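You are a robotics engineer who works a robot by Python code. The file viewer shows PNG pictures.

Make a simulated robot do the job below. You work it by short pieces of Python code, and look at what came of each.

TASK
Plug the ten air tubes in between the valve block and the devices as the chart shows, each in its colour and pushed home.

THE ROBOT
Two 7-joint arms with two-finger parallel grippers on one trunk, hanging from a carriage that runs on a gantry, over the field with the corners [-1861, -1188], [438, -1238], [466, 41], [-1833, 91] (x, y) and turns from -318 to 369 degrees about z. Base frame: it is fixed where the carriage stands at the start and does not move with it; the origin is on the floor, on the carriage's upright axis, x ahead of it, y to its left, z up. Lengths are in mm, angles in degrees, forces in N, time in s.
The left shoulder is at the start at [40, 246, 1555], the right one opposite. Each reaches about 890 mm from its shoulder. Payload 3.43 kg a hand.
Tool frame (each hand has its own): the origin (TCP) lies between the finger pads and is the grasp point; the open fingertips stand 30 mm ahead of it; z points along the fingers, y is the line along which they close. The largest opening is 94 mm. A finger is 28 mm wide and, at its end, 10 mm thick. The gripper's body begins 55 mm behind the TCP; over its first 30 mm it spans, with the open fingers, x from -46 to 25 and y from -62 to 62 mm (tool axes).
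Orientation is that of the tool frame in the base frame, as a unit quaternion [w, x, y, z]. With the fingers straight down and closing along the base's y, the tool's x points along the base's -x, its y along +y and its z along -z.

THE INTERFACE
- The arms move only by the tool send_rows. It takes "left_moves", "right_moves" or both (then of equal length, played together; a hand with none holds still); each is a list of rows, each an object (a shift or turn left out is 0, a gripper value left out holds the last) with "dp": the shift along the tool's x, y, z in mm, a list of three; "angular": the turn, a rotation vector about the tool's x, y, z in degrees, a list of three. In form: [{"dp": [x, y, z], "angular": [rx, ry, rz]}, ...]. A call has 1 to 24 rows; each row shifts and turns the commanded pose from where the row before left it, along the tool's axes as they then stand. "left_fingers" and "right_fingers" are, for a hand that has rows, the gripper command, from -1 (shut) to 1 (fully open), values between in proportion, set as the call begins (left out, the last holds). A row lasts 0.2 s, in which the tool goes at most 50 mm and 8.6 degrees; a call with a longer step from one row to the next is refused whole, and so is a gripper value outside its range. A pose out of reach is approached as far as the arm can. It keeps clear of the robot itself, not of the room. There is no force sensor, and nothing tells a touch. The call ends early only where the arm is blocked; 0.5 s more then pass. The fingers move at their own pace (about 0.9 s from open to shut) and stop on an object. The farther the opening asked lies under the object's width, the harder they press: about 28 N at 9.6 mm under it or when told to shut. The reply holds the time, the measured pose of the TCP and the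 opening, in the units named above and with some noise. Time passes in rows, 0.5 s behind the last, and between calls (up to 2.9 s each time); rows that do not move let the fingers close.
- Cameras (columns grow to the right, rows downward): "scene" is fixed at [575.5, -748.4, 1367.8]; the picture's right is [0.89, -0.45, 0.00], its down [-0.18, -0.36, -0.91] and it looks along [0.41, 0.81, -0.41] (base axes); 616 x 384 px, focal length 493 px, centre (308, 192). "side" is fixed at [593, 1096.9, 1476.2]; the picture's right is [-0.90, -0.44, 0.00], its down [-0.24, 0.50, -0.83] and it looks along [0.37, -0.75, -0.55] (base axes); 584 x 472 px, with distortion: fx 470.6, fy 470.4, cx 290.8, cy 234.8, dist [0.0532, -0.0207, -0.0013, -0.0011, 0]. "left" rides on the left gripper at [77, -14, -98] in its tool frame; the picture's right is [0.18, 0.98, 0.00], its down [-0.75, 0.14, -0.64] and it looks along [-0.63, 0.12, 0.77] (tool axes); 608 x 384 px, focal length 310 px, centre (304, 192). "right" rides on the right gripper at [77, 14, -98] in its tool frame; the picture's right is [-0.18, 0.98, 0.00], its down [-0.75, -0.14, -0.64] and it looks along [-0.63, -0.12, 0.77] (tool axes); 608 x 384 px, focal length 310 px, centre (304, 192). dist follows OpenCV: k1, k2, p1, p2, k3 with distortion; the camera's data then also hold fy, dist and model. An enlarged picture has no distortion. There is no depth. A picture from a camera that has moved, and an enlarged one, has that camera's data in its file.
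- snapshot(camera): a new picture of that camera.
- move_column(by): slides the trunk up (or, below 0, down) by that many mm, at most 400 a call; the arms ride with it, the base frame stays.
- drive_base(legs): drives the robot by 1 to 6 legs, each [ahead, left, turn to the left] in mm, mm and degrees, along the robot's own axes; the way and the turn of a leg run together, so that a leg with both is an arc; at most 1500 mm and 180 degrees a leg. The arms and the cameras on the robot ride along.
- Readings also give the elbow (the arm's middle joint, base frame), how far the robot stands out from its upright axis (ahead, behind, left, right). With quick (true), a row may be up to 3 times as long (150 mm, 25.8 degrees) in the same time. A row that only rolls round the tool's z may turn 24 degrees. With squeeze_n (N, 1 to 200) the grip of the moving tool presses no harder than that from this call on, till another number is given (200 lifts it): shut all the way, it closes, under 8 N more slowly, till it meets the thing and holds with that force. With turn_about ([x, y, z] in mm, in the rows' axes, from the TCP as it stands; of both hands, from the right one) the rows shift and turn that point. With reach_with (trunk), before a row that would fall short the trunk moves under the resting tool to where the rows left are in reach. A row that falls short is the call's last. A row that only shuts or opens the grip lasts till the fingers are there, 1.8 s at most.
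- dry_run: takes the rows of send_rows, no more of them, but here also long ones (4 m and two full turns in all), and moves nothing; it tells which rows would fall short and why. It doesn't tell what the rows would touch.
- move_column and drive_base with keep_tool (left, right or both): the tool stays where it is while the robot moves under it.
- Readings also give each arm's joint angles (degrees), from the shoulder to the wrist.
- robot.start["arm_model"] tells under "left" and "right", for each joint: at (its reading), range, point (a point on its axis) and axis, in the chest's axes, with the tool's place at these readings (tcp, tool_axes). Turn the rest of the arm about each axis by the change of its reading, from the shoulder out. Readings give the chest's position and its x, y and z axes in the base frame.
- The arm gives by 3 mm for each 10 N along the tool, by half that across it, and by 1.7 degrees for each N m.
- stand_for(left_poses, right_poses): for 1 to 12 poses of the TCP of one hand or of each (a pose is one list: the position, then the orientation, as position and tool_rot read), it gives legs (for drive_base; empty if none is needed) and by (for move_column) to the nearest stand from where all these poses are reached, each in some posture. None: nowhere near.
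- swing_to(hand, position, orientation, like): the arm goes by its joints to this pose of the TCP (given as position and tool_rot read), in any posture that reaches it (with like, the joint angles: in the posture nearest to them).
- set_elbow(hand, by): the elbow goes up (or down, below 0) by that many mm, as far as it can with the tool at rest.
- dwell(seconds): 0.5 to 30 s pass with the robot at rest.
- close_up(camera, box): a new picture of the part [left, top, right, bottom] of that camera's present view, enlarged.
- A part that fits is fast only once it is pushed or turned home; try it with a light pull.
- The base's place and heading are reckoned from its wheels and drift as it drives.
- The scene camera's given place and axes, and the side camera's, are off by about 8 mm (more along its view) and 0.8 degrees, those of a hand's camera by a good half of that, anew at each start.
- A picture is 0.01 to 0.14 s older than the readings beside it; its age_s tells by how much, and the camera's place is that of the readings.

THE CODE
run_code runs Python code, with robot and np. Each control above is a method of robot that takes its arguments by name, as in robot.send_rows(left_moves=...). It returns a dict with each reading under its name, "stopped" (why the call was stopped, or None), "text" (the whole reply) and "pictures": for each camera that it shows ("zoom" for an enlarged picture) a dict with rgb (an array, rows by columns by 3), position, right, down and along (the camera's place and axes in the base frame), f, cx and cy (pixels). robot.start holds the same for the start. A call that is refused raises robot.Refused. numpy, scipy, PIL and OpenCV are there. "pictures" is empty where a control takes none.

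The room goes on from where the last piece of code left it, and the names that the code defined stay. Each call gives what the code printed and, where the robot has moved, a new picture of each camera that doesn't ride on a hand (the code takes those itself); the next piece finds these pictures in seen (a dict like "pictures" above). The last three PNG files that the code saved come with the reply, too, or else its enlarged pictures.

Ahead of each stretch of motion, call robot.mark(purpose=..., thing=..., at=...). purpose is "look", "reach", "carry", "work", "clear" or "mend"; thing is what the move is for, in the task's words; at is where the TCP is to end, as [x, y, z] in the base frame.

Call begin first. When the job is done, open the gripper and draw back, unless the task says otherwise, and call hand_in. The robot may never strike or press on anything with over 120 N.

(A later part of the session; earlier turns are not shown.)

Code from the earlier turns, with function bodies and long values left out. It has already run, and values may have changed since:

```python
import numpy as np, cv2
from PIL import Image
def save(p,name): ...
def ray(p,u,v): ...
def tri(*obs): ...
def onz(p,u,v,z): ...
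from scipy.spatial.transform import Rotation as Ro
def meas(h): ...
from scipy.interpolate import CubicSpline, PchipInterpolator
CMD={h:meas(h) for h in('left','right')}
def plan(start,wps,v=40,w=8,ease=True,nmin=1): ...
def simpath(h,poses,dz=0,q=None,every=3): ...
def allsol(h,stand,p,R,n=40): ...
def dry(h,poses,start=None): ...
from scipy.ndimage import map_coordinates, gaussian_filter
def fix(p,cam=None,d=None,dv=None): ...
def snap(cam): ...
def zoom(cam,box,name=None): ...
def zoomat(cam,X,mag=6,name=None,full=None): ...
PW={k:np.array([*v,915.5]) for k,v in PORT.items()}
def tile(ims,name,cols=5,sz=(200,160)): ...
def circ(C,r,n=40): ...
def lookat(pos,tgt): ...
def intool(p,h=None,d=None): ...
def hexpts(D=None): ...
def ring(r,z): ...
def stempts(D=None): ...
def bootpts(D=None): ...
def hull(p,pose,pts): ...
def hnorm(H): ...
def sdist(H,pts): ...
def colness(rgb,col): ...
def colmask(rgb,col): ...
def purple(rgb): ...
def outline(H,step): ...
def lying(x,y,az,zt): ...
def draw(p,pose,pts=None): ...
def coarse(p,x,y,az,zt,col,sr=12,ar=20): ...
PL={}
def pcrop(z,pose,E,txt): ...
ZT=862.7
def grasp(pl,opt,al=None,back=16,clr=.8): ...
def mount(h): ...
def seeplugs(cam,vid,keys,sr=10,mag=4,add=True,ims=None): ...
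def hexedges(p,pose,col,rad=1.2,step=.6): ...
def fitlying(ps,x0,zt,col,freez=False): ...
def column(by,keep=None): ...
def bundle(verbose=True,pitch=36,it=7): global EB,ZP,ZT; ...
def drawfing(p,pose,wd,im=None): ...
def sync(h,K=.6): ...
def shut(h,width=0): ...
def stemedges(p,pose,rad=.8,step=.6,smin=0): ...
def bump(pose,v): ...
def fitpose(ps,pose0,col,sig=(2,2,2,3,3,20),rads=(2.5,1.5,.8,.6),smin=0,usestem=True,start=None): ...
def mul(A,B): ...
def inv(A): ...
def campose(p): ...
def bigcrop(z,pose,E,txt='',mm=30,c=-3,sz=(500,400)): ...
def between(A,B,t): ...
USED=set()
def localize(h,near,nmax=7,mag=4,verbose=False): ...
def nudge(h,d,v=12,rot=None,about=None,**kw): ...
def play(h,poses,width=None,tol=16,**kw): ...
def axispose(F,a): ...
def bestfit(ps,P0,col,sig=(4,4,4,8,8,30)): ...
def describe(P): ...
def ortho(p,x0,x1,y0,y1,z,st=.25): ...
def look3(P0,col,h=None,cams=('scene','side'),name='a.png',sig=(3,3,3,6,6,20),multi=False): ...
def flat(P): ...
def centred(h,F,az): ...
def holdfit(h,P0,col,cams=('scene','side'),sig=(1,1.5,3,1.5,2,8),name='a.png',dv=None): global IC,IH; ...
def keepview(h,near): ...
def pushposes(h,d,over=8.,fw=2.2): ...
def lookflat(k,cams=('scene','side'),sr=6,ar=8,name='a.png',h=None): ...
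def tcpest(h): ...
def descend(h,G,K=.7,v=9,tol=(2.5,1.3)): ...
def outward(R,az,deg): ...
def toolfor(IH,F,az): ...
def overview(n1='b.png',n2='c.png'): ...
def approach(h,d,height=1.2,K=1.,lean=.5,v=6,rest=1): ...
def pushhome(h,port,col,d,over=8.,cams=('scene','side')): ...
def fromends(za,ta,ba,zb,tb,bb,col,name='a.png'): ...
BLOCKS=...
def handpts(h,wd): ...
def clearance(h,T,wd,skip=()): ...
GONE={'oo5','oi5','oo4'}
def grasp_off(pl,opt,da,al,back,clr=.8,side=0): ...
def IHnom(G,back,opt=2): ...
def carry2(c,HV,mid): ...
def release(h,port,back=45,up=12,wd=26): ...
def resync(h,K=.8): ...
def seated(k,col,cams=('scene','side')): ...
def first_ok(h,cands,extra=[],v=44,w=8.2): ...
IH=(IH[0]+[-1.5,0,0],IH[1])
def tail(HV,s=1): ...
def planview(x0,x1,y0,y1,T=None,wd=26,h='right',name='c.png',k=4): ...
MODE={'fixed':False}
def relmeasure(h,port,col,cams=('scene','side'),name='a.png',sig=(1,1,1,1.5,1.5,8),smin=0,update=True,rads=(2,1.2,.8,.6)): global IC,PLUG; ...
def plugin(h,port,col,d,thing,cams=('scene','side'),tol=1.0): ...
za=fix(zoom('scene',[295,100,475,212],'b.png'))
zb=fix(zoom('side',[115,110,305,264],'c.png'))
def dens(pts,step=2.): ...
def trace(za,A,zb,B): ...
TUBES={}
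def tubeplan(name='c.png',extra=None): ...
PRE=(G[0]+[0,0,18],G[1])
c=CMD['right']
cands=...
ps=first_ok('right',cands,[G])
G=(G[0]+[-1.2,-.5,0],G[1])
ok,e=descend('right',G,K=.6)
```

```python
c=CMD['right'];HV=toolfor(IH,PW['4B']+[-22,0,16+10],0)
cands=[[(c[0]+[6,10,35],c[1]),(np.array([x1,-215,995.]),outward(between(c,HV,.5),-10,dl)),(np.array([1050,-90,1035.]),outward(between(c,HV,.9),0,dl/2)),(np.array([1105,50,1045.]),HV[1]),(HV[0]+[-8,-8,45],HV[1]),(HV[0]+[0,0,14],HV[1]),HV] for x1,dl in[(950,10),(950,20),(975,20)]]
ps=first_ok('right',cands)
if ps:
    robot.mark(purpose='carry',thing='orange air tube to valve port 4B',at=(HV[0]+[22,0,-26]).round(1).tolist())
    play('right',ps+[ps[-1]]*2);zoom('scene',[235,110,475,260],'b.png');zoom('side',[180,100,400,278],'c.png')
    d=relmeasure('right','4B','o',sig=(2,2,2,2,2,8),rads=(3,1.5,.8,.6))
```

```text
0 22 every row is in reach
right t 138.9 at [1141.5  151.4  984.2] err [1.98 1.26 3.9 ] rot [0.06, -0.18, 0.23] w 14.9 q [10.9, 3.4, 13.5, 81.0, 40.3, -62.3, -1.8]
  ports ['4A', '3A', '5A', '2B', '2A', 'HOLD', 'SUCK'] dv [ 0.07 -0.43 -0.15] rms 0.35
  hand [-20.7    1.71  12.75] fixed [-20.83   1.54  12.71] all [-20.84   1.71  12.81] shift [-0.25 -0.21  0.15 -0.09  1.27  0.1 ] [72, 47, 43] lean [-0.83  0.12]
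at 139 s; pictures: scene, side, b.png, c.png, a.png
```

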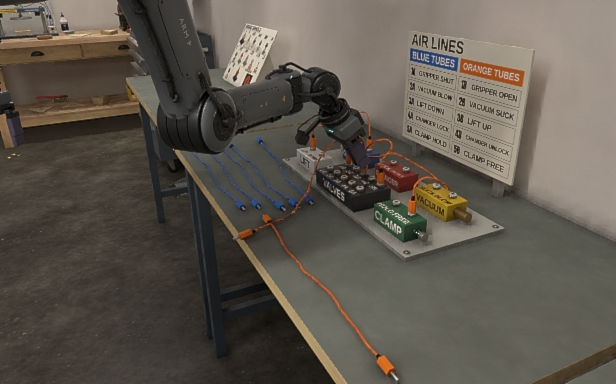

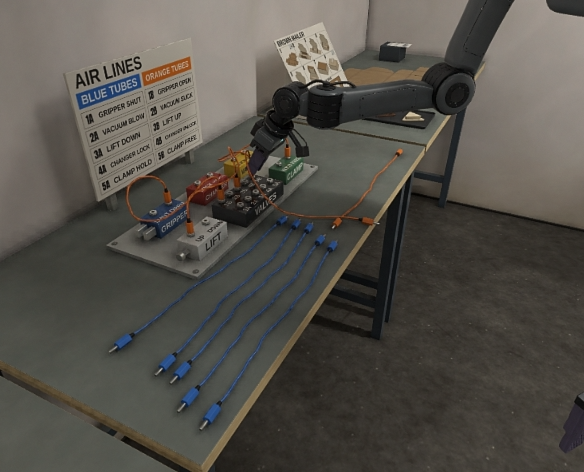

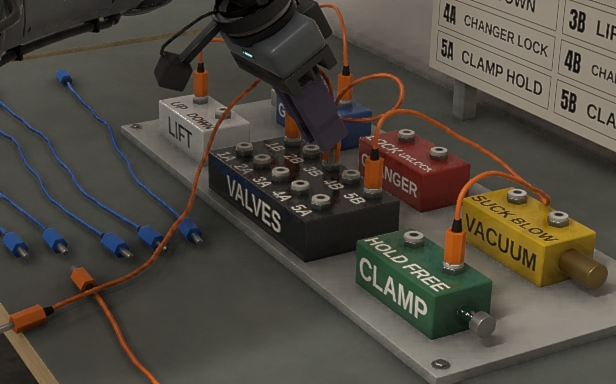

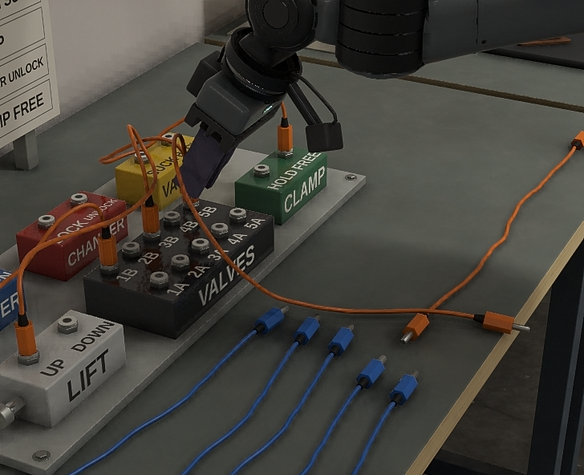

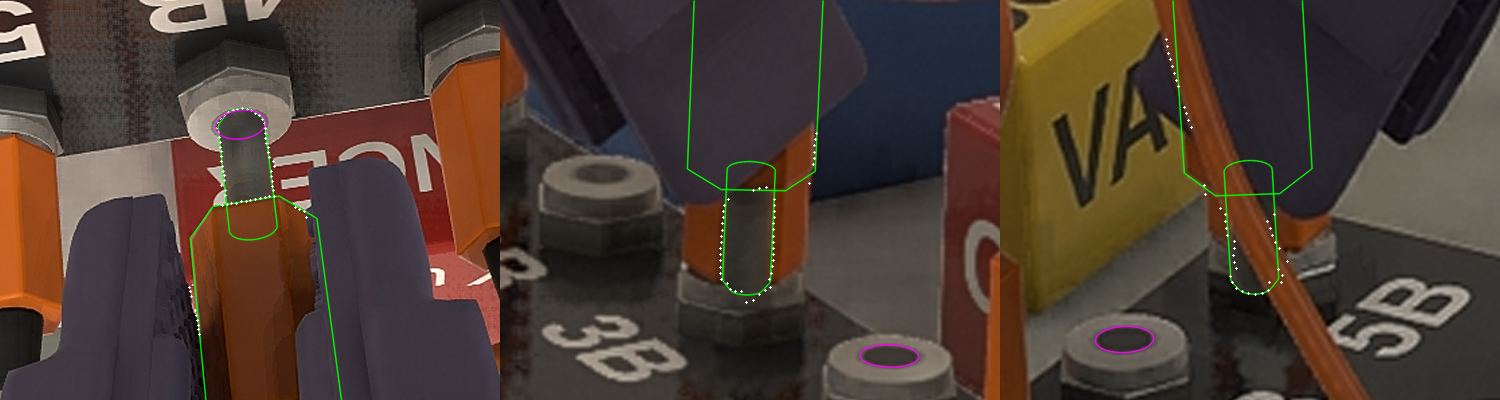

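```python
MODE['fixed']=False
def slidein(h,d,height=3.,v=6):
    a=PLUG[1][:,2];rot=np.cross(a,[0,0,-1.])*.5;p,R=CMD[h];about=p+(PLUG[0]+16*a-meas(h)[0]);Q=Ro.from_rotvec(rot).as_matrix()
    l=np.array([-d[0],-d[1],0]);l*=1-.6/np.linalg.norm(l);p0=about+Q@(p-about)
    ps=plan(CMD[h],[(p+l*.2+[0,0,height+1.5-d[2]],R),(p0+l+[0,0,height-d[2]],Q@R)],v=v);return play(h,ps+[ps[-1]])
robot.mark(purpose='work',thing='push orange air tube into valve port 4B',at=(meas('right')[0]-d-[0,0,16]).round(1).tolist())
slidein('right',d)
d=relmeasure('right','4B','o');zoom('scene',[335,130,437,194],'b.png');zoom('side',[300,180,400,261],'c.png')
```

```text
right t 141.0 at [1160.1  148.9  970.6] err [0.73 0.2  0.15] rot [0.12, 0.24, 0.23] w 14.9 q [13.4, 3.7, 16.7, 75.9, 35.9, -59.6, -0.4]
  ports ['4A', '3A', '5A', '2B', 'HOLD', 'SUCK', 'BLOW'] dv [-1.08  0.48  1.1 ] rms 0.39
  hand [-1.56 -0.19  1.22] fixed [-1.87 -0.09  1.43] all [-1.9  -0.22  1.44] shift [ 0.33  0.14 -0.19  0.47  0.02 -0.84] [82, 46, 34] lean [-0.8  -0.39]
at 141 s; pictures: scene, side, a.png, b.png, c.png
```

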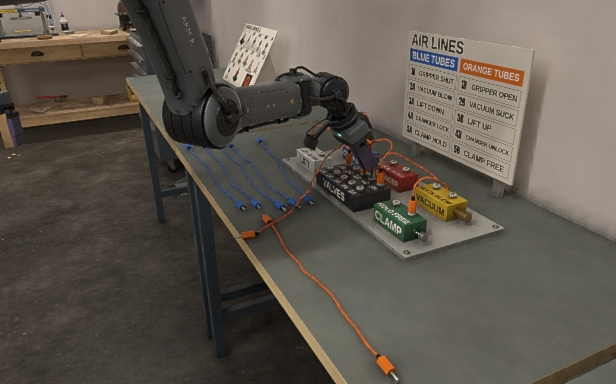

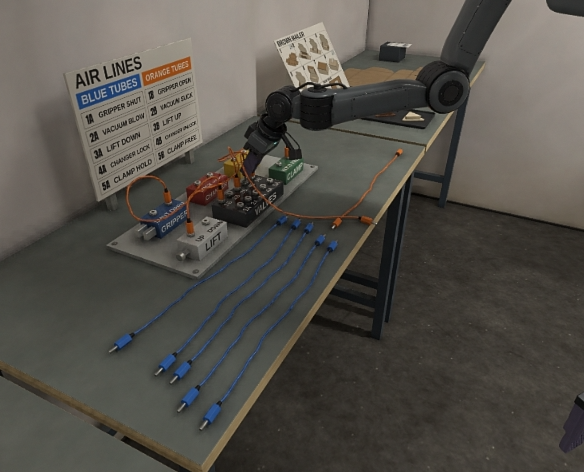

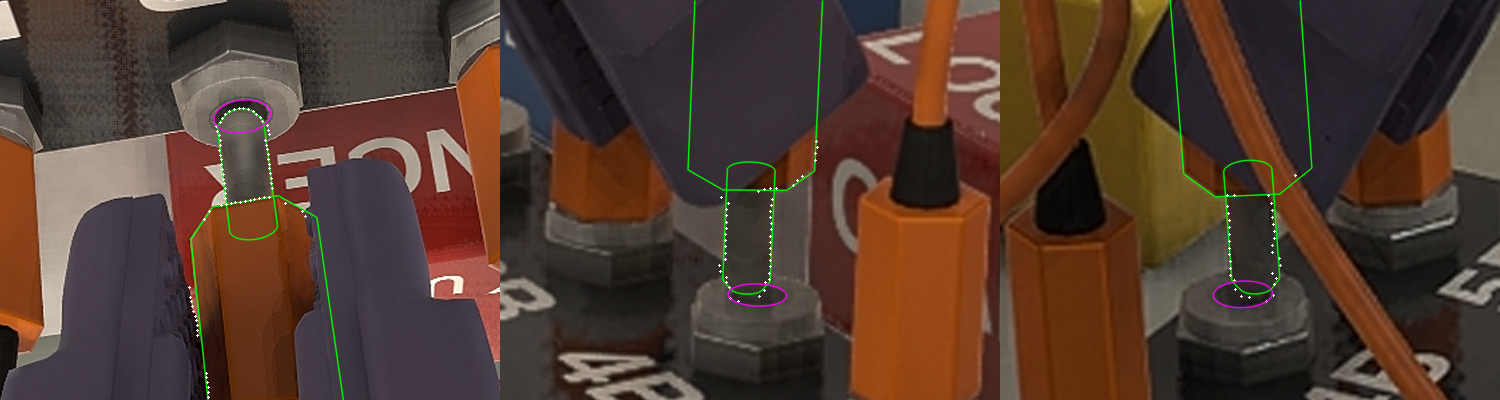

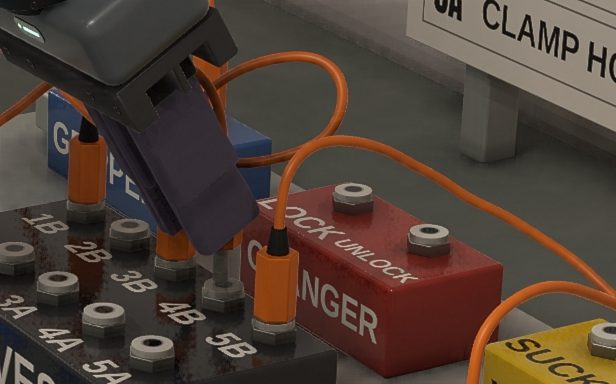

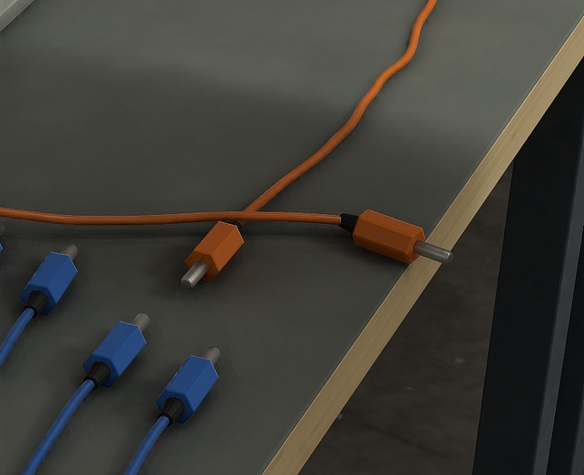

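```python
def finish(h,port,col,d,cams=('scene','side'),tol=1.0):
    for i in range(3):
        if np.hypot(d[0],d[1])<tol: break
        approach(h,d,height=min(1.2,max(d[2],.6)),v=6,K=.95,lean=0);d=relmeasure(h,port,col,cams=cams)
    if np.hypot(d[0],d[1])>=tol: print('NOT ALIGNED');return d
    return pushhome(h,port,col,d,cams=cams)
d=finish('right','4B','o',d)
za=fix(zoom('scene',[215,190,318,254],'b.png'));zb=fix(zoom('side',[300,180,400,261],'c.png'))
```

```text
right t 141.8 at [1162.8  150.   973. ] err [1.63 1.09 2.79] rot [0.12, 0.24, 0.23] w 14.9 q [13.8, 3.8, 16.9, 75.6, 35.6, -59.6, -0.4]
  ports ['4A', '5A', '2B', 'HOLD', 'SUCK', 'BLOW'] dv [-1.03 -0.76  0.83] rms 0.36
  hand [ 0.83 -0.36  1.79] fixed [ 0.46 -0.43  2.19] all [ 0.48 -0.34  2.04] shift [ 0.02 -0.11  0.   -0.66 -0.18  1.57] [71, 46, 30] lean [-0.66  0.27]
right t 142.6 at [1163.2  149.5  964.4] err [2.46 0.28 3.23] rot [0.34, 0.01, 0.29] w 14.9 q [13.6, 3.3, 17.7, 74.8, 34.4, -58.2, 0.2]
  entered: asked 9.0 went 8.0
  ports ['4A', '3A', '5A', '2B', 'HOLD', 'SUCK', 'BLOW'] dv [-1.44 -0.82 -0.22] rms 0.43
  hand [ 0.82 -0.93 -5.7 ] all [ 1.47 -1.13 -4.49] shift [-0.14 -0.55 -0.45  1.41 -4.92  1.37] [28, 12, 8] lean [ 4.39 -1.12]
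right t 143.8 at [1163.5  150.2  953.1] err [ 2.76  0.98 11.44] rot [0.18, -1.07, 0.01] w 14.9 q [13.9, 2.8, 18.1, 72.4, 33.6, -54.9, 1.3]
  ports ['4A', '3A', '5A', '2B', '2A', 'SUCK'] dv [ 0.3   0.26 -0.29] rms 1.00
  hand [ -0.73  -2.32 -15.26] all [ -0.97  -1.4  -16.36] shift [ 1.32 -0.86 -0.2   3.16  4.45  1.33] [39, 9, 15] lean [-4.04 -2.56]
right t 144.4 at [1163.5  150.1  953.2] err [2.76 0.88 1.34] rot [0.18, -0.71, 0.01] w 14.9 q [13.8, 2.9, 18.2, 72.6, 33.4, -55.5, 1.1]
  ports ['4A', '3A', '5A', '2B', '2A', 'SUCK'] dv [-0.21 -0.88 -0.29] rms 1.02
  hand [  1.29  -1.32 -16.39] all [ -0.11  -1.11 -16.3 ] shift [ 0.8  -0.51 -0.25  2.83  2.24  0.65] [52, 11, 16] lean [-2.07 -2.38]
HOME 4B
at 144 s; pictures: scene, side, a.png, b.png, c.png
```

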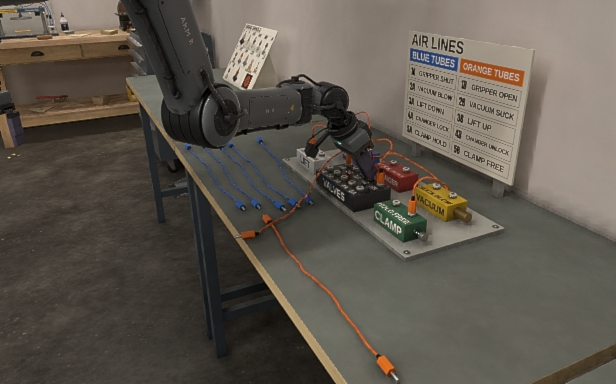

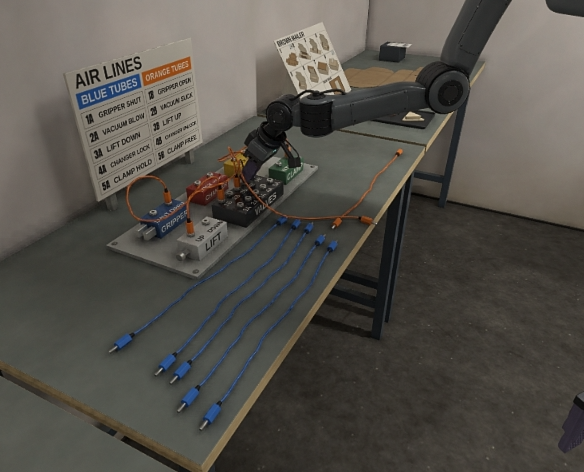

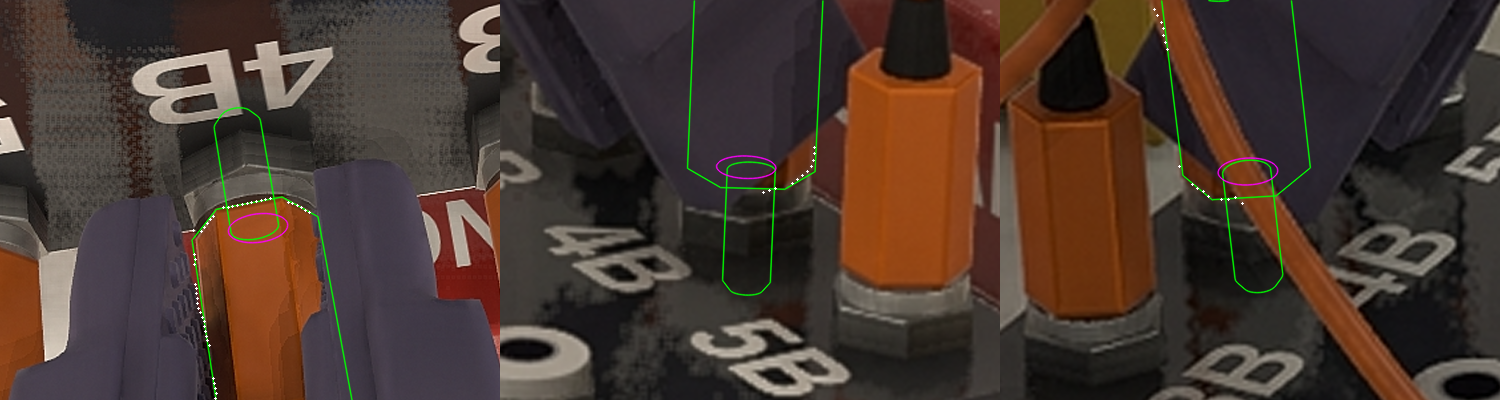

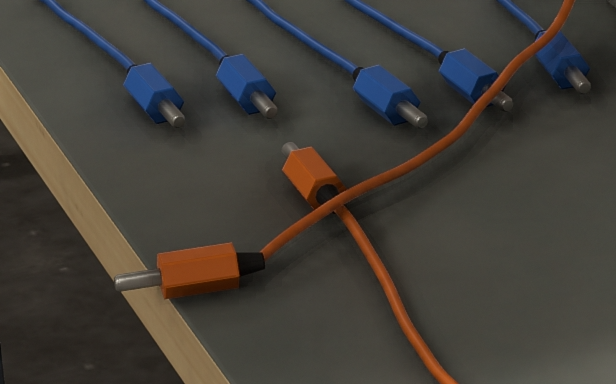

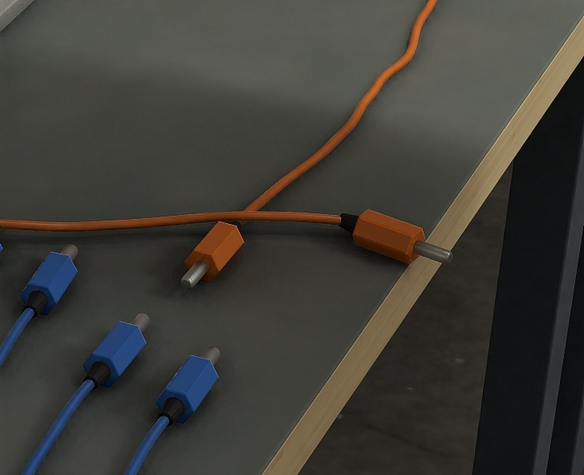

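```python
P=fromends(za,(116,284),(264,261),zb,(451,256),(342,220),'o');PL['oi1']=flat(P);Poi1=P
for k in('bi3','bi4','oi2'): lookflat(k,name='b.png',sr=10,ar=20)
print('table edge',onz(za,0,62,ZT),onz(za,228,380,ZT),onz(zb,584,8,ZT),onz(zb,262,470,ZT))
for zc in(1489,1540,1580):
    st=(447,34,52.8,zc)
    for opt,al,da in[(1,55,0),(1,50,0),(1,55,15),(2,45,-15),(2,45,0)]:
        G=grasp_off(PL['oi1'],opt,da,al,16);S=[a for a in allsol('right',st,*G,24) if a[1][2]>1000];S.sort(key=lambda a:-a[2])
        print(zc,opt,al,da,len(S),[a[0].round().astype(int).tolist() for a in S[:1]+S[len(S)//2:len(S)//2+1]+S[-1:]])
```

```text
(array([828.52, 121.1 , 867.04]), [0.03468021042063018, 0.03468021042060223]) (array([879.42, 112.51, 866.45]), [0.2321145811164246, 0.2321145811162388])
front [844.24 119.3  866.57] h 6.9 az 169.4 pitch -0.1 roll 4.6
  scene [971.64 200.22 -86.43] 0.78
  side [970.64 202.22 -86.43] 0.76
bi3 [971.58 200.79 -85.59 859.62] moved [2.94 0.56 4.85] 0.45
  scene [1006.88  198.13  -86.84] 0.68
  side [1006.88  198.13  -86.84] 0.82
bi4 [1006.89  198.09  -86.92  859.59] moved [ 0.01 -0.05 -0.08] 0.41
  scene [919.08 173.65  87.87] 0.81
  side [919.08 173.65  87.87] 0.77
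oi2 [919.08 173.63  87.79 859.67] moved [ 0.   -0.02 -0.08] 0.25
table edge [850.52 331.59 859.71] [843.75  54.77 859.71] [ 841.75 -141.68  859.71] [849.62 287.32 859.71]
1489 1 55 0 5 [[60, 41, -135, 62, -11, 58, -167], [60, 41, -135, 61, -12, 58, -168], [60, 41, -134, 61, -13, 58, -168]]
1489 1 50 0 8 [[44, 45, -93, 58, -58, 40, 159], [63, 43, -137, 68, -13, 50, -167], [32, 39, -62, 46, -80, 21, 141]]
1489 1 55 15 15 [[51, 22, -121, 26, -73, 65, 134], [37, 7, 18, 9, 77, -111, -53], [36, 7, 18, 9, 77, -111, -53]]
1489 2 45 -15 12 [[43, 56, -97, 76, -35, 31, 4], [17, 48, -47, 68, -66, 14, -18], [9, 39, -23, 62, -80, -1, -27]]
1489 2 45 0 16 [[51, 48, -106, 69, -45, 36, -8], [62, 8, 143, 55, 80, 9, 81], [26, 41, -50, 55, -80, 9, -34]]
1540 1 55 0 22 [[43, 23, -115, 21, -53, 69, 154], [19, -2, 53, 44, 1, -107, 19], [49, 33, -131, 43, -10, 65, -168]]
1540 1 50 0 13 [[41, 25, -96, 21, -69, 50, 139], [16, -5, 46, 51, 17, -107, 8], [53, 36, -133, 52, -11, 56, -168]]
1540 1 55 15 15 [[45, 16, -137, 16, -39, 80, 161], [22, 2, 37, 34, 12, -107, 5], [36, 19, -143, 6, 38, 87, -130]]
1540 2 45 -15 21 [[37, 47, -93, 61, -37, 35, -2], [54, 44, -133, 65, 0, 40, 27], [51, 11, 143, 41, 79, -4, 95]]
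1540 2 45 0 16 [[42, 38, -95, 49, -53, 37, -21], [58, 37, -140, 60, -4, 47, 19], [32, 29, -54, 26, -80, 10, -51]]
1580 1 55 0 0 []
1580 1 50 0 20 [[21, 6, 54, 26, -29, -93, 46], [24, 13, 49, 12, -38, -84, 55], [44, 28, -130, 33, -8, 63, -167]]
1580 1 55 15 0 []
1580 2 45 -15 18 [[32, 37, -86, 42, -45, 38, -15], [29, 30, -64, 27, -64, 28, -36], [21, -5, 57, 44, 43, -92, 168]]
1580 2 45 0 17 [[42, 29, -110, 35, -40, 50, -15], [39, 22, -103, 18, -56, 51, -31], [22, -2, 46, 37, 38, -93, 168]]
at 144 s; pictures: a.png, b.png
```

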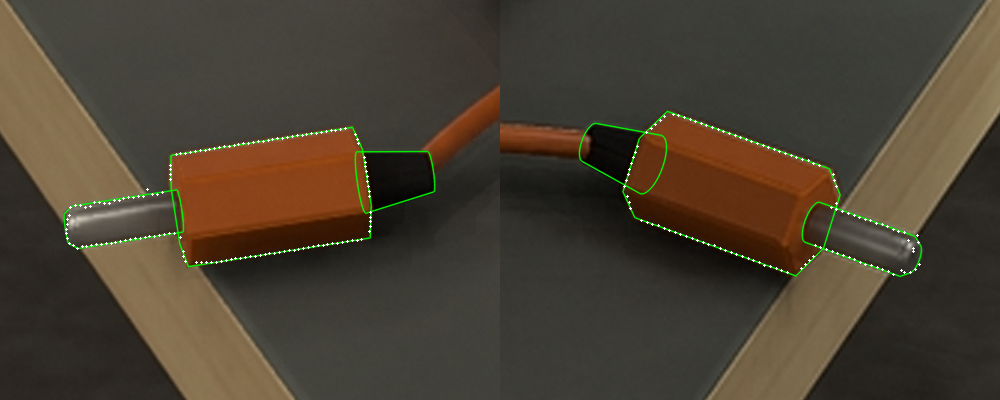

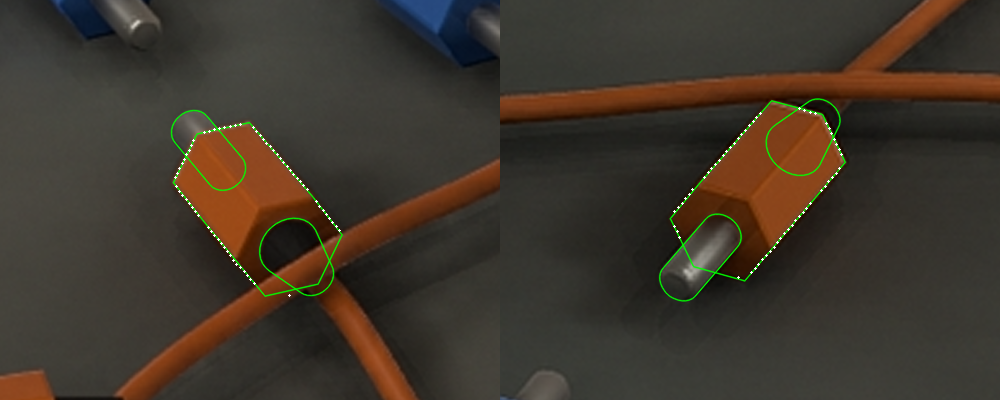

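```python
GONE.add('oi1')
c=CMD['right'];B1=(c[0]-c[1][:,2]*45+[0,0,12],c[1])
for dz,al,da in[(70,52,0),(85,50,0),(75,52,8),(60,55,0),(95,48,5)]:
    G=grasp_off(PL['oi1'],1,da,al,16);sh=lambda T:(T[0]-[0,0,dz],T[1]);IHn=IHnom(G,16,1)
    up=(B1[0]+[0,0,dz],B1[1]);HVo=toolfor(IHn,PW['UNLOCK']+[0,0,16+10+190],0)
    p1=plan(up,[(np.array([980,135,1000.]),between(up,G,.55)),(G[0]+[0,0,18],G[1]),G],v=44,w=8.2)
    p2=plan(G,[(G[0]+[10,0,30],G[1]),(np.array([1030,140,1020.]),between(G,HVo,.6)),HVo],v=44,w=8.2)
    print(dz,al,da,dry('right',[sh(T) for T in p1+p2]));print('   ',simpath('right',p1,dz=dz,every=99).round())
print(clearance('right',G,26))
for opt,al,az in[(1,52,0),(1,52,12),(1,52,-25),(2,45,0),(2,45,-35),(2,45,25)]:
    G=grasp_off(PL['oi1'],opt,0,al,16 if opt==1 else 19);T=toolfor(IHnom(G,16 if opt==1 else 19,opt),PW['UNLOCK'],az);print(opt,az,clearance('right',T,26))
```

```text
70 52 0 every row is in reach
0 0.0 [  9.   6.  10.  86.  45. -72.  -2.] [ 750.  -41. 1232.]
11 0.0 [  21.   -0.   46.   37.   27. -101.   -3.] [ 773.   18. 1252.]
    [  21.   -0.   46.   37.   27. -101.   -3.]
85 50 0 every row is in reach
0 0.0 [  9.   6.  10.  86.  44. -71.  -1.] [ 749.  -40. 1247.]
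11 0.0 [ 22.   0.  48.  33.  26. -96.  -2.] [ 779.   19. 1269.]
    [ 22.   0.  48.  33.  26. -96.  -2.]
75 52 8 every row is in reach
0 0.0 [  9.   6.  10.  86.  44. -72.  -2.] [ 751.  -42. 1237.]
11 0.0 [ 24.   3.  42.  29.  23. -99.  -2.] [ 793.   22. 1266.]
    [ 24.   3.  42.  29.  23. -99.  -2.]
60 55 0 every row is in reach
0 0.0 [  9.   6.  10.  86.  45. -72.  -2.] [ 751.  -42. 1222.]
11 0.0 [  20.   -0.   52.   40.    4. -105.   16.] [ 767.   11. 1238.]
    [  20.   -0.   52.   40.    4. -105.   16.]
95 48 5 every row is in reach
0 0.0 [  9.   5.  10.  86.  44. -71.  -1.] [ 748.  -40. 1256.]
10 0.0 [ 23.   2.  45.  29.  23. -93.  -2.] [ 787.   21. 1283.]
    [ 23.   2.  45.  29.  23. -93.  -2.]
tip- 50 oi2; finger- 20 table; tip+ 33 oi2; finger+ 20 table; body 38 oi2; box 34 table; wrist 78 table; camera 138 oi2
1 0 tip- 9 changer; finger- 32 changer; tip+ 9 changer; finger+ 32 changer; body 32 3B; box 82 4B; wrist 61 5B; camera 36 3B
1 12 tip- 9 changer; finger- 32 changer; tip+ 9 changer; finger+ 32 changer; body 27 3B; box 82 3B; wrist 60 5B; camera 36 5B
1 -25 tip- 9 changer; finger- 32 changer; tip+ 9 changer; finger+ 32 changer; body 25 4B; box 79 4B; wrist 60 3B; camera 20 1B
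2 0 tip- 9 changer; finger- 30 changer; tip+ 9 changer; finger+ 30 changer; body 23 3B; box 3 4B; wrist 51 5B; camera 124 4B
2 -35 tip- 9 changer; finger- 30 changer; tip+ 9 changer; finger+ 30 changer; body 19 4B; box 14 3B; wrist 48 1B; camera 123 4B
2 25 tip- 9 changer; finger- 30 changer; tip+ 9 changer; finger+ 30 changer; body 20 4B; box 11 5B; wrist 48 5B; camera 129 4B
at 144 s; pictures: scene, side
```

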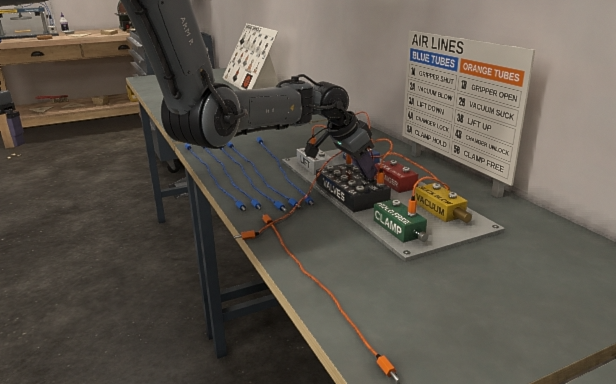

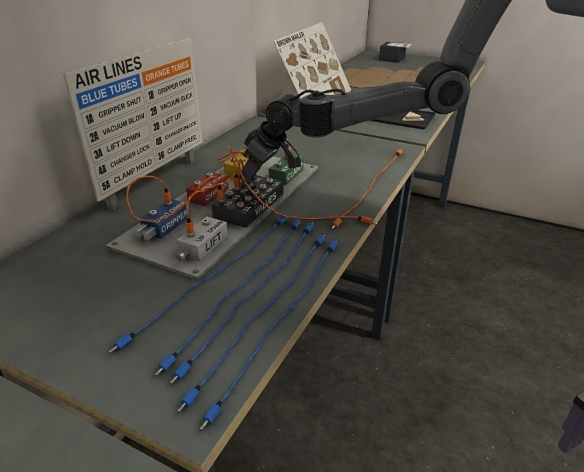

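```python
B=release('right','4B',back=45,up=10,wd=24)
play('right',plan(CMD['right'],[B],v=25))
G=grasp_off(PL['oi1'],1,0,53,16)
robot.mark(purpose='reach',thing='fourth orange air tube, other plug',at=G[0].round(1).tolist())
column(68);resync('right')
tile(seated('4B','o'),'b.png',2,(300,300))
P=look3(Poi1,'o');PL['oi1']=flat(P)
if np.linalg.norm(P[0]-Poi1[0])<4:
    G=grasp_off(PL['oi1'],1,0,53,16);c=CMD['right']
    ps=first_ok('right',[[(np.array([985,135,1010.]),between(c,G,.55)),(G[0]+[8,0,48],between(c,G,.96)),(G[0]+[0,0,18],G[1])]],[G],v=40)
    if ps:
        play('right',ps+[ps[-1]],width=28);P=look3(P,'o','right');zoom('scene',[200,110,440,260],'c.png')
```

```text
grip 145.3 23.6 [-0.34  0.88  0.94]
right t 146.4 at [1139.9  149.3 1002.1] err [1.75 0.04 1.33] rot [0.01, 0.13, 0.2] w 23.6 q [10.4, 5.0, 11.3, 84.1, 43.9, -65.6, -3.5]
column 147.8 [447.4, 34.2, 1556.3] {'left': array([ 1. , -2.1, -0.8]), 'right': array([1.75, 0.54, 1.03])} [10.8, 4.5, 11.8, 83.9, 44.5, -65.3, -4.6] [16.1, 5.9, 22.8, 80.7, -6.9, -97.9, -16.7]
4B face above collar -0.03 (sd 0.14) xy [ 0.3  -0.13] lean [-1.3 -0.6]
front [844.25 119.27 866.57] h 6.9 az 169.4 pitch -0.1 roll 4.2
0 12 every row is in reach
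right t 151.6 at [876.9 115.1 909.1] err [1.65 1.61 1.35] rot [0.2, -0.2, -0.31] w 27.4 q [18.0, -3.5, 51.6, 47.7, 3.7, -107.0, 17.4]
front [844.28 119.26 866.56] h 6.8 az 169.4 pitch -0.1 roll 4.2
  hand camera sees it off by [-0.54  0.94  0.27]
at 152 s; pictures: scene, side, b.png, a.png, c.png
```

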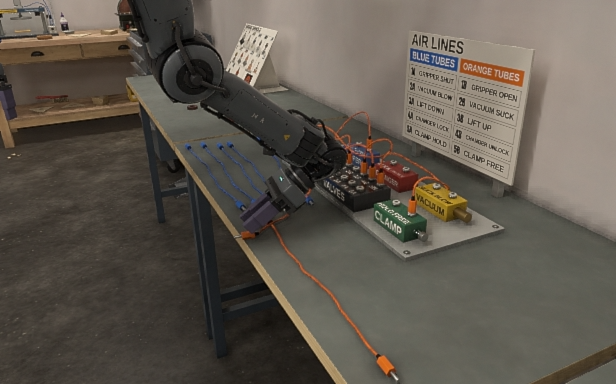

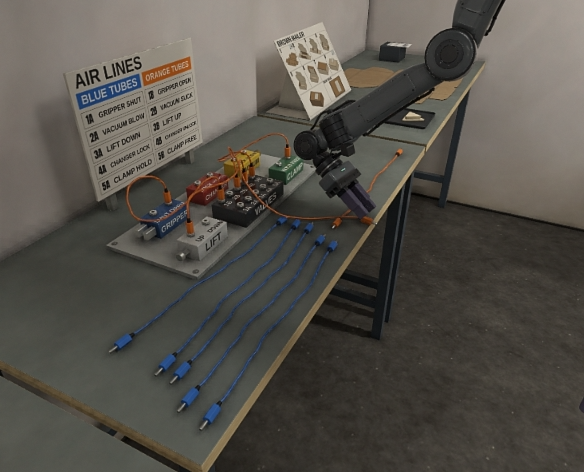

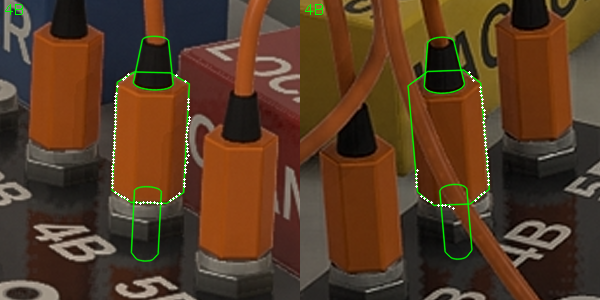

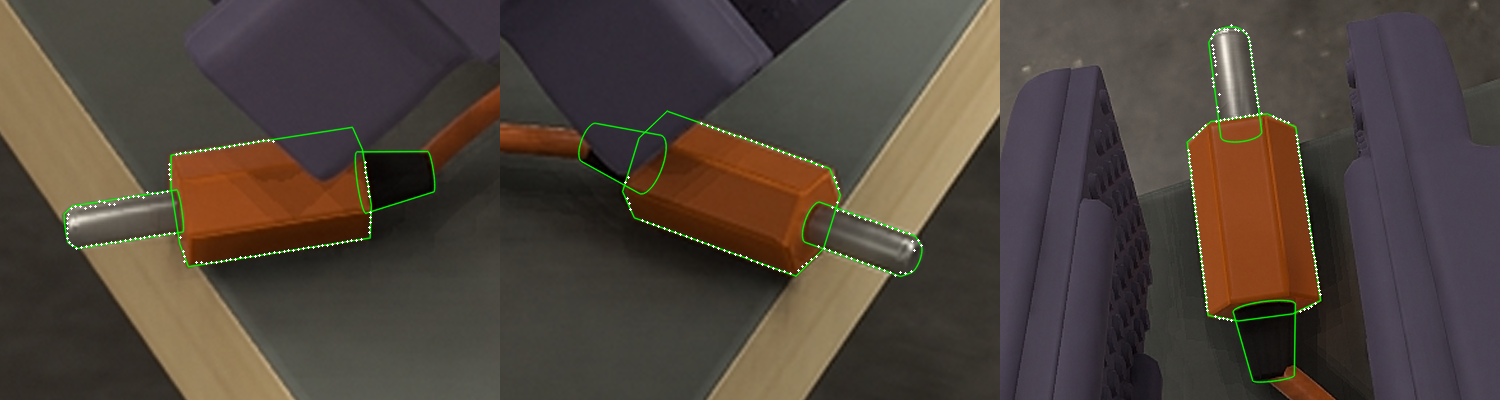

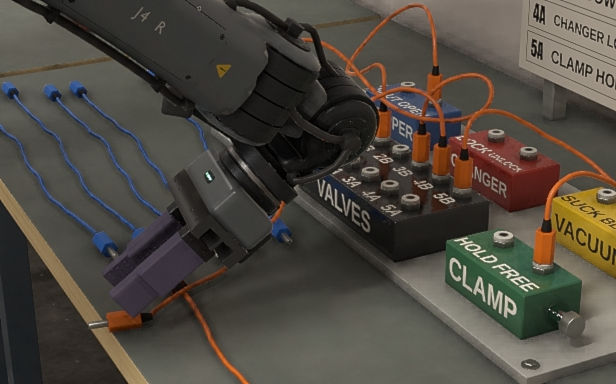

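```python
ok,e=descend('right',G,K=.6)
if ok:
    shut('right')
    P=holdfit('right',centred('right',P[0],PL['oi1'][2]),'o',cams=('scene','side'))
```

```text
right t 152.5 at [876.  115.3 888.7] err [ 0.75  1.81 -1.05] rot [0.21, -0.04, -0.06] w 27.5 q [19.7, -0.8, 52.2, 39.5, 3.3, -102.2, 17.1]
  off: along 0.7 side 2.2 up -1.5
at 152 s; pictures: scene, side
```

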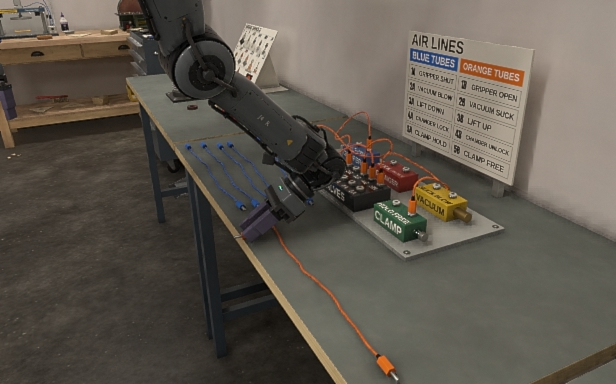

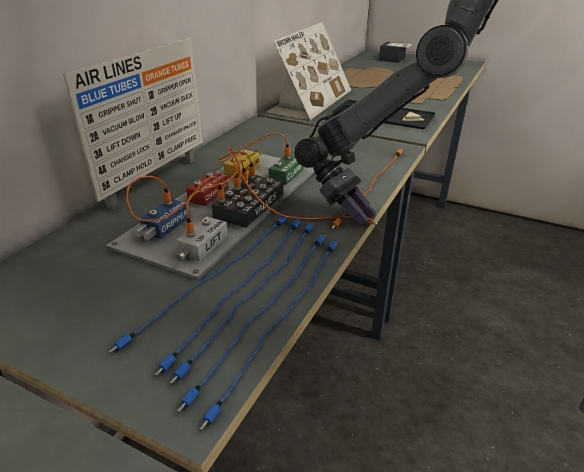

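```python
shut('right')
P=holdfit('right',centred('right',P[0],PL['oi1'][2]),'o',cams=('scene','side'))
```

```text
grip 153.4 14.8 [ 1.45 -0.99 -1.45]
front [843.97 120.03 866.64] h 6.9 az 169.7 pitch -0.3 roll 1.1
  hand view off by [ 0.68  1.11 -0.09  0.1  -1.25 -0.68]
  in tool [ 3.08  1.23 39.83] [ 0.6  -0.01  0.8 ] 36.944678483717674
at 153 s; pictures: scene, side, a.png
```

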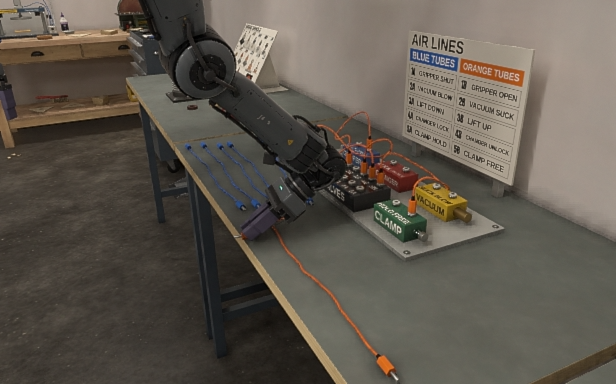

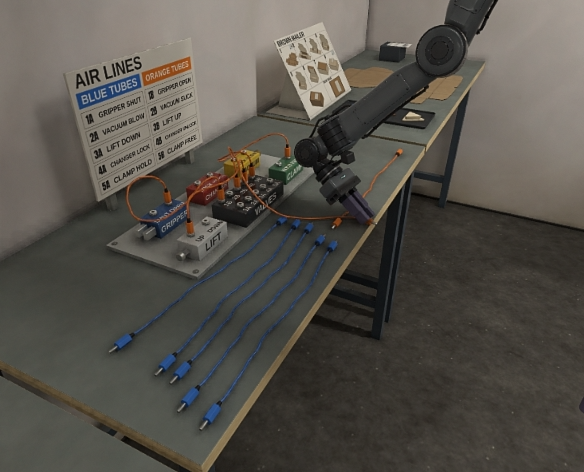

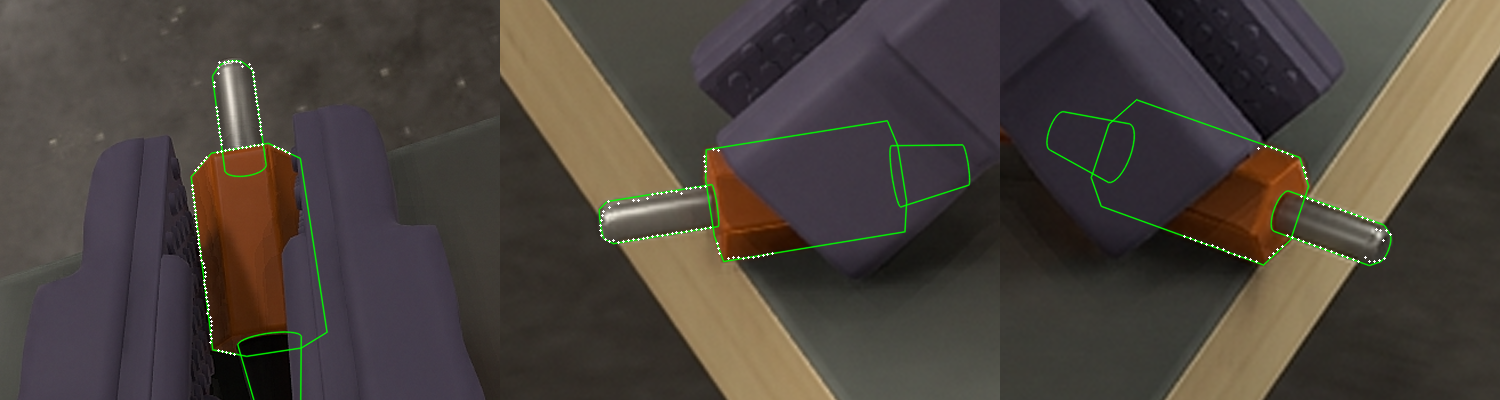

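```python
c=CMD['right'];HV=toolfor(IH,PW['UNLOCK']+[0,0,16+10],3);HVo=(HV[0]+[0,0,205],HV[1])
ps=first_ok('right',[[(c[0]+[12,0,30],c[1]),(np.array([1020,125,1040.]),between(c,HVo,.6)),(np.array([1140,130,1150.]),between(c,HVo,.95)),HVo]],[(HVo[0]-[0,0,36],HVo[1])],v=42)
if ps:
    robot.mark(purpose='carry',thing='orange air tube from 4B to CHANGER UNLOCK',at=(HV[0]-[0,0,26]).round(1).tolist())
    play('right',ps);zoom('scene',[270,50,510,230],'b.png');zoom('side',[110,60,330,238],'c.png');save(snap('right'),'a.png')
```

```text
0 16 every row is in reach
right t 157.5 at [1263.   154.2 1181.6] err [-1.85 -1.05 -1.06] rot [0.13, -0.4, -0.32] w 14.8 q [18.8, 27.1, 7.4, 79.3, -0.3, -72.8, 40.1]
at 158 s; pictures: scene, side, b.png, c.png, a.png
```

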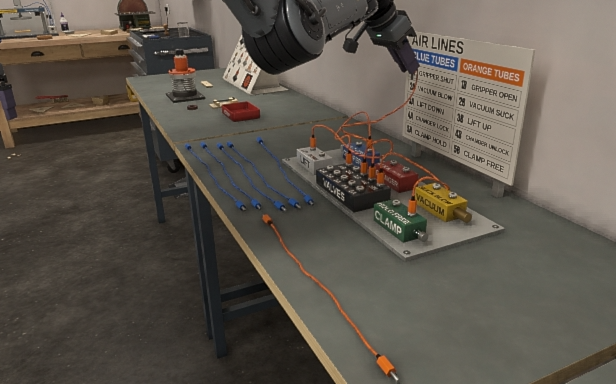

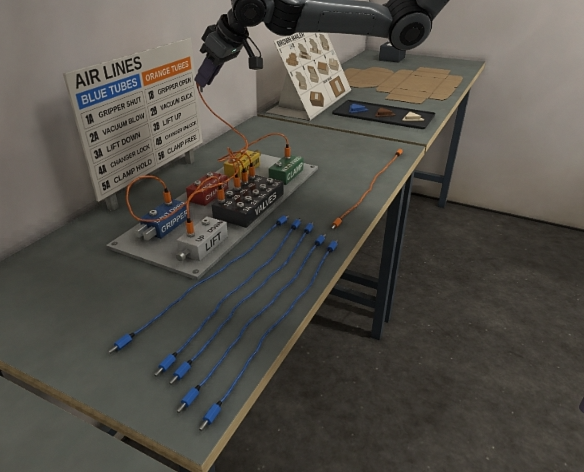

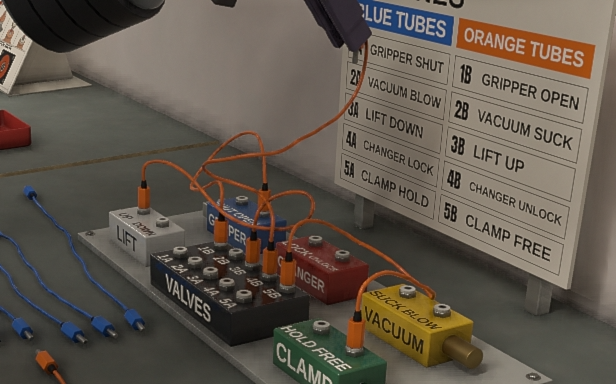

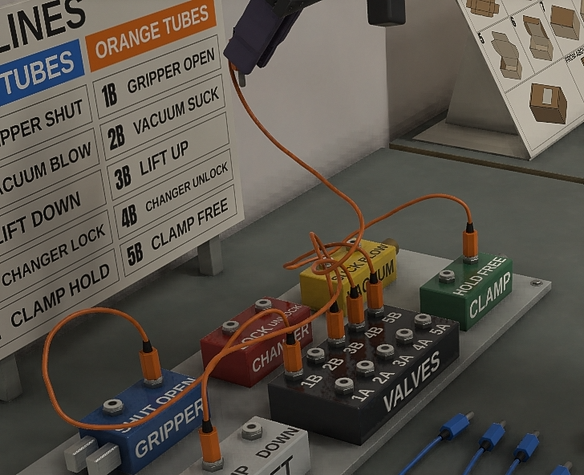

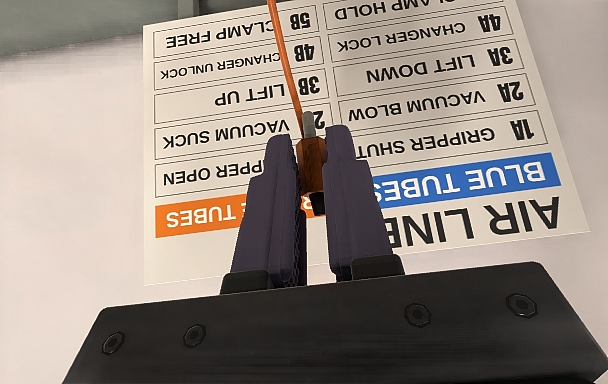

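```python
column(-110)
za=fix(zoom('scene',[310,80,470,210],'b.png'));zb=fix(zoom('side',[150,85,300,206],'c.png'));save(snap('right'),'a.png')
```

```text
column 159.5 [447.3, 33.4, 1449.1] {'left': array([ 0.1,  0.2, -0.2]), 'right': array([-1.15, -0.35,  1.14])} [18.8, 27.5, 7.2, 79.3, -1.7, -72.9, 41.7] [16.0, 6.0, 22.5, 80.8, -5.4, -97.9, -17.9]
at 160 s; pictures: scene, side, b.png, c.png, a.png
```

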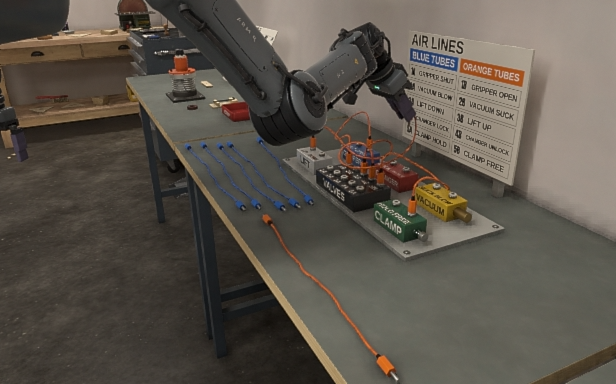

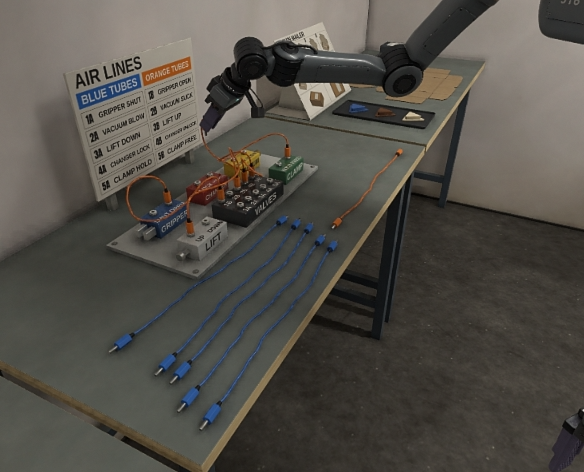

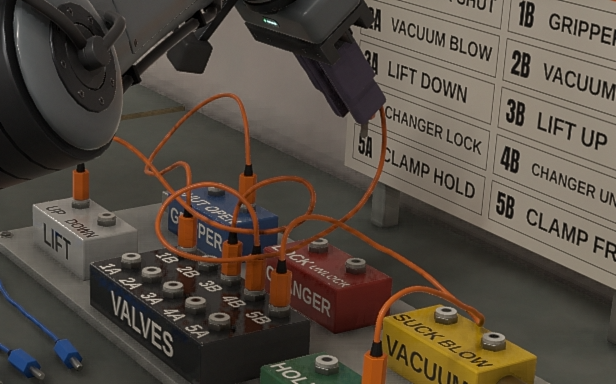

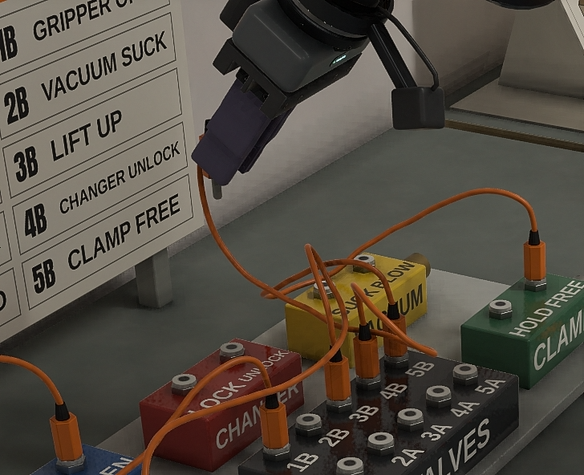

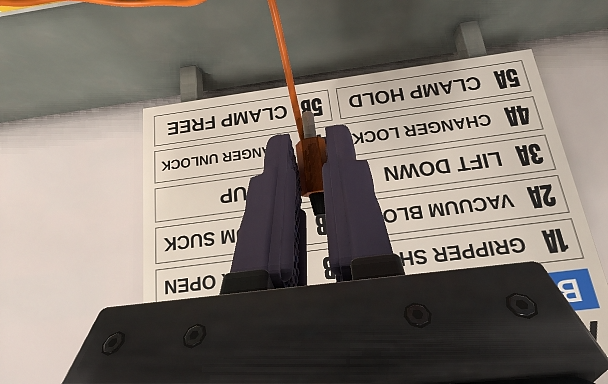

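```python
Pm=mul(meas('right'),IH);zoomat('scene',Pm[0]+[0,0,10],6,'a.png');zoomat('side',Pm[0]+[0,0,10],6,'b.png');zoom('right',[250,90,370,260],'c.png')
```

```text
at 160 s; pictures: a.png, b.png, c.png
```

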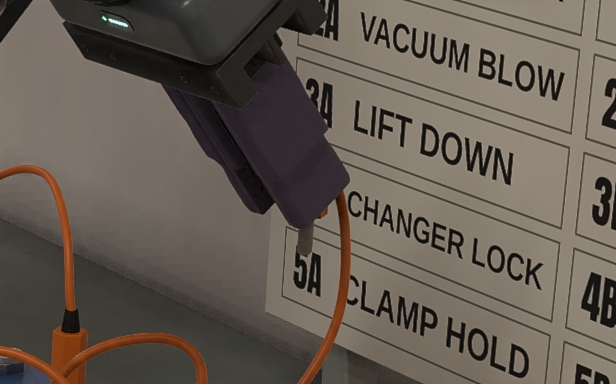

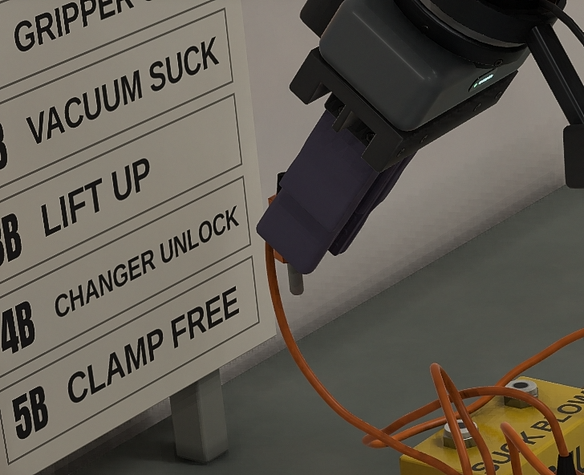

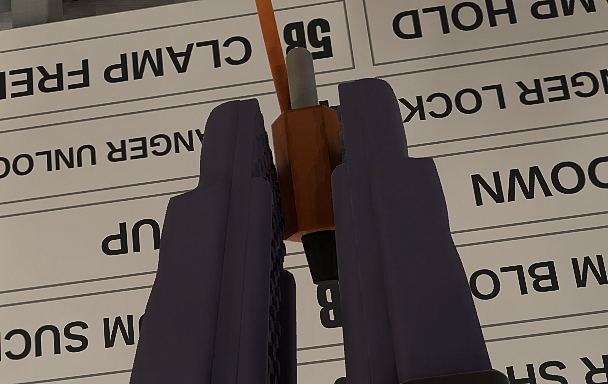

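```python
nudge('right',[0,20,0],v=12)
column(-62)
za=fix(zoom('scene',[335,105,465,210],'b.png'));zb=fix(zoom('side',[165,115,285,212],'c.png'));save(snap('right'),'a.png')
```

```text
right t 160.6 at [1264.6  174.4 1073.6] err [-0.25 -0.85  0.94] rot [0.13, -0.4, -0.32] w 14.8 q [21.5, 27.5, 3.8, 76.9, -0.2, -72.8, 42.4]
column 161.9 [448.6, 34.0, 1387.1] {'left': array([1.5, 0.3, 1.5]), 'right': array([-0.25, -0.25,  1.54])} [21.6, 27.5, 3.8, 76.9, -0.3, -72.8, 42.4] [16.1, 6.1, 22.0, 80.7, -3.7, -97.8, -19.1]
at 162 s; pictures: scene, side, b.png, c.png, a.png
```

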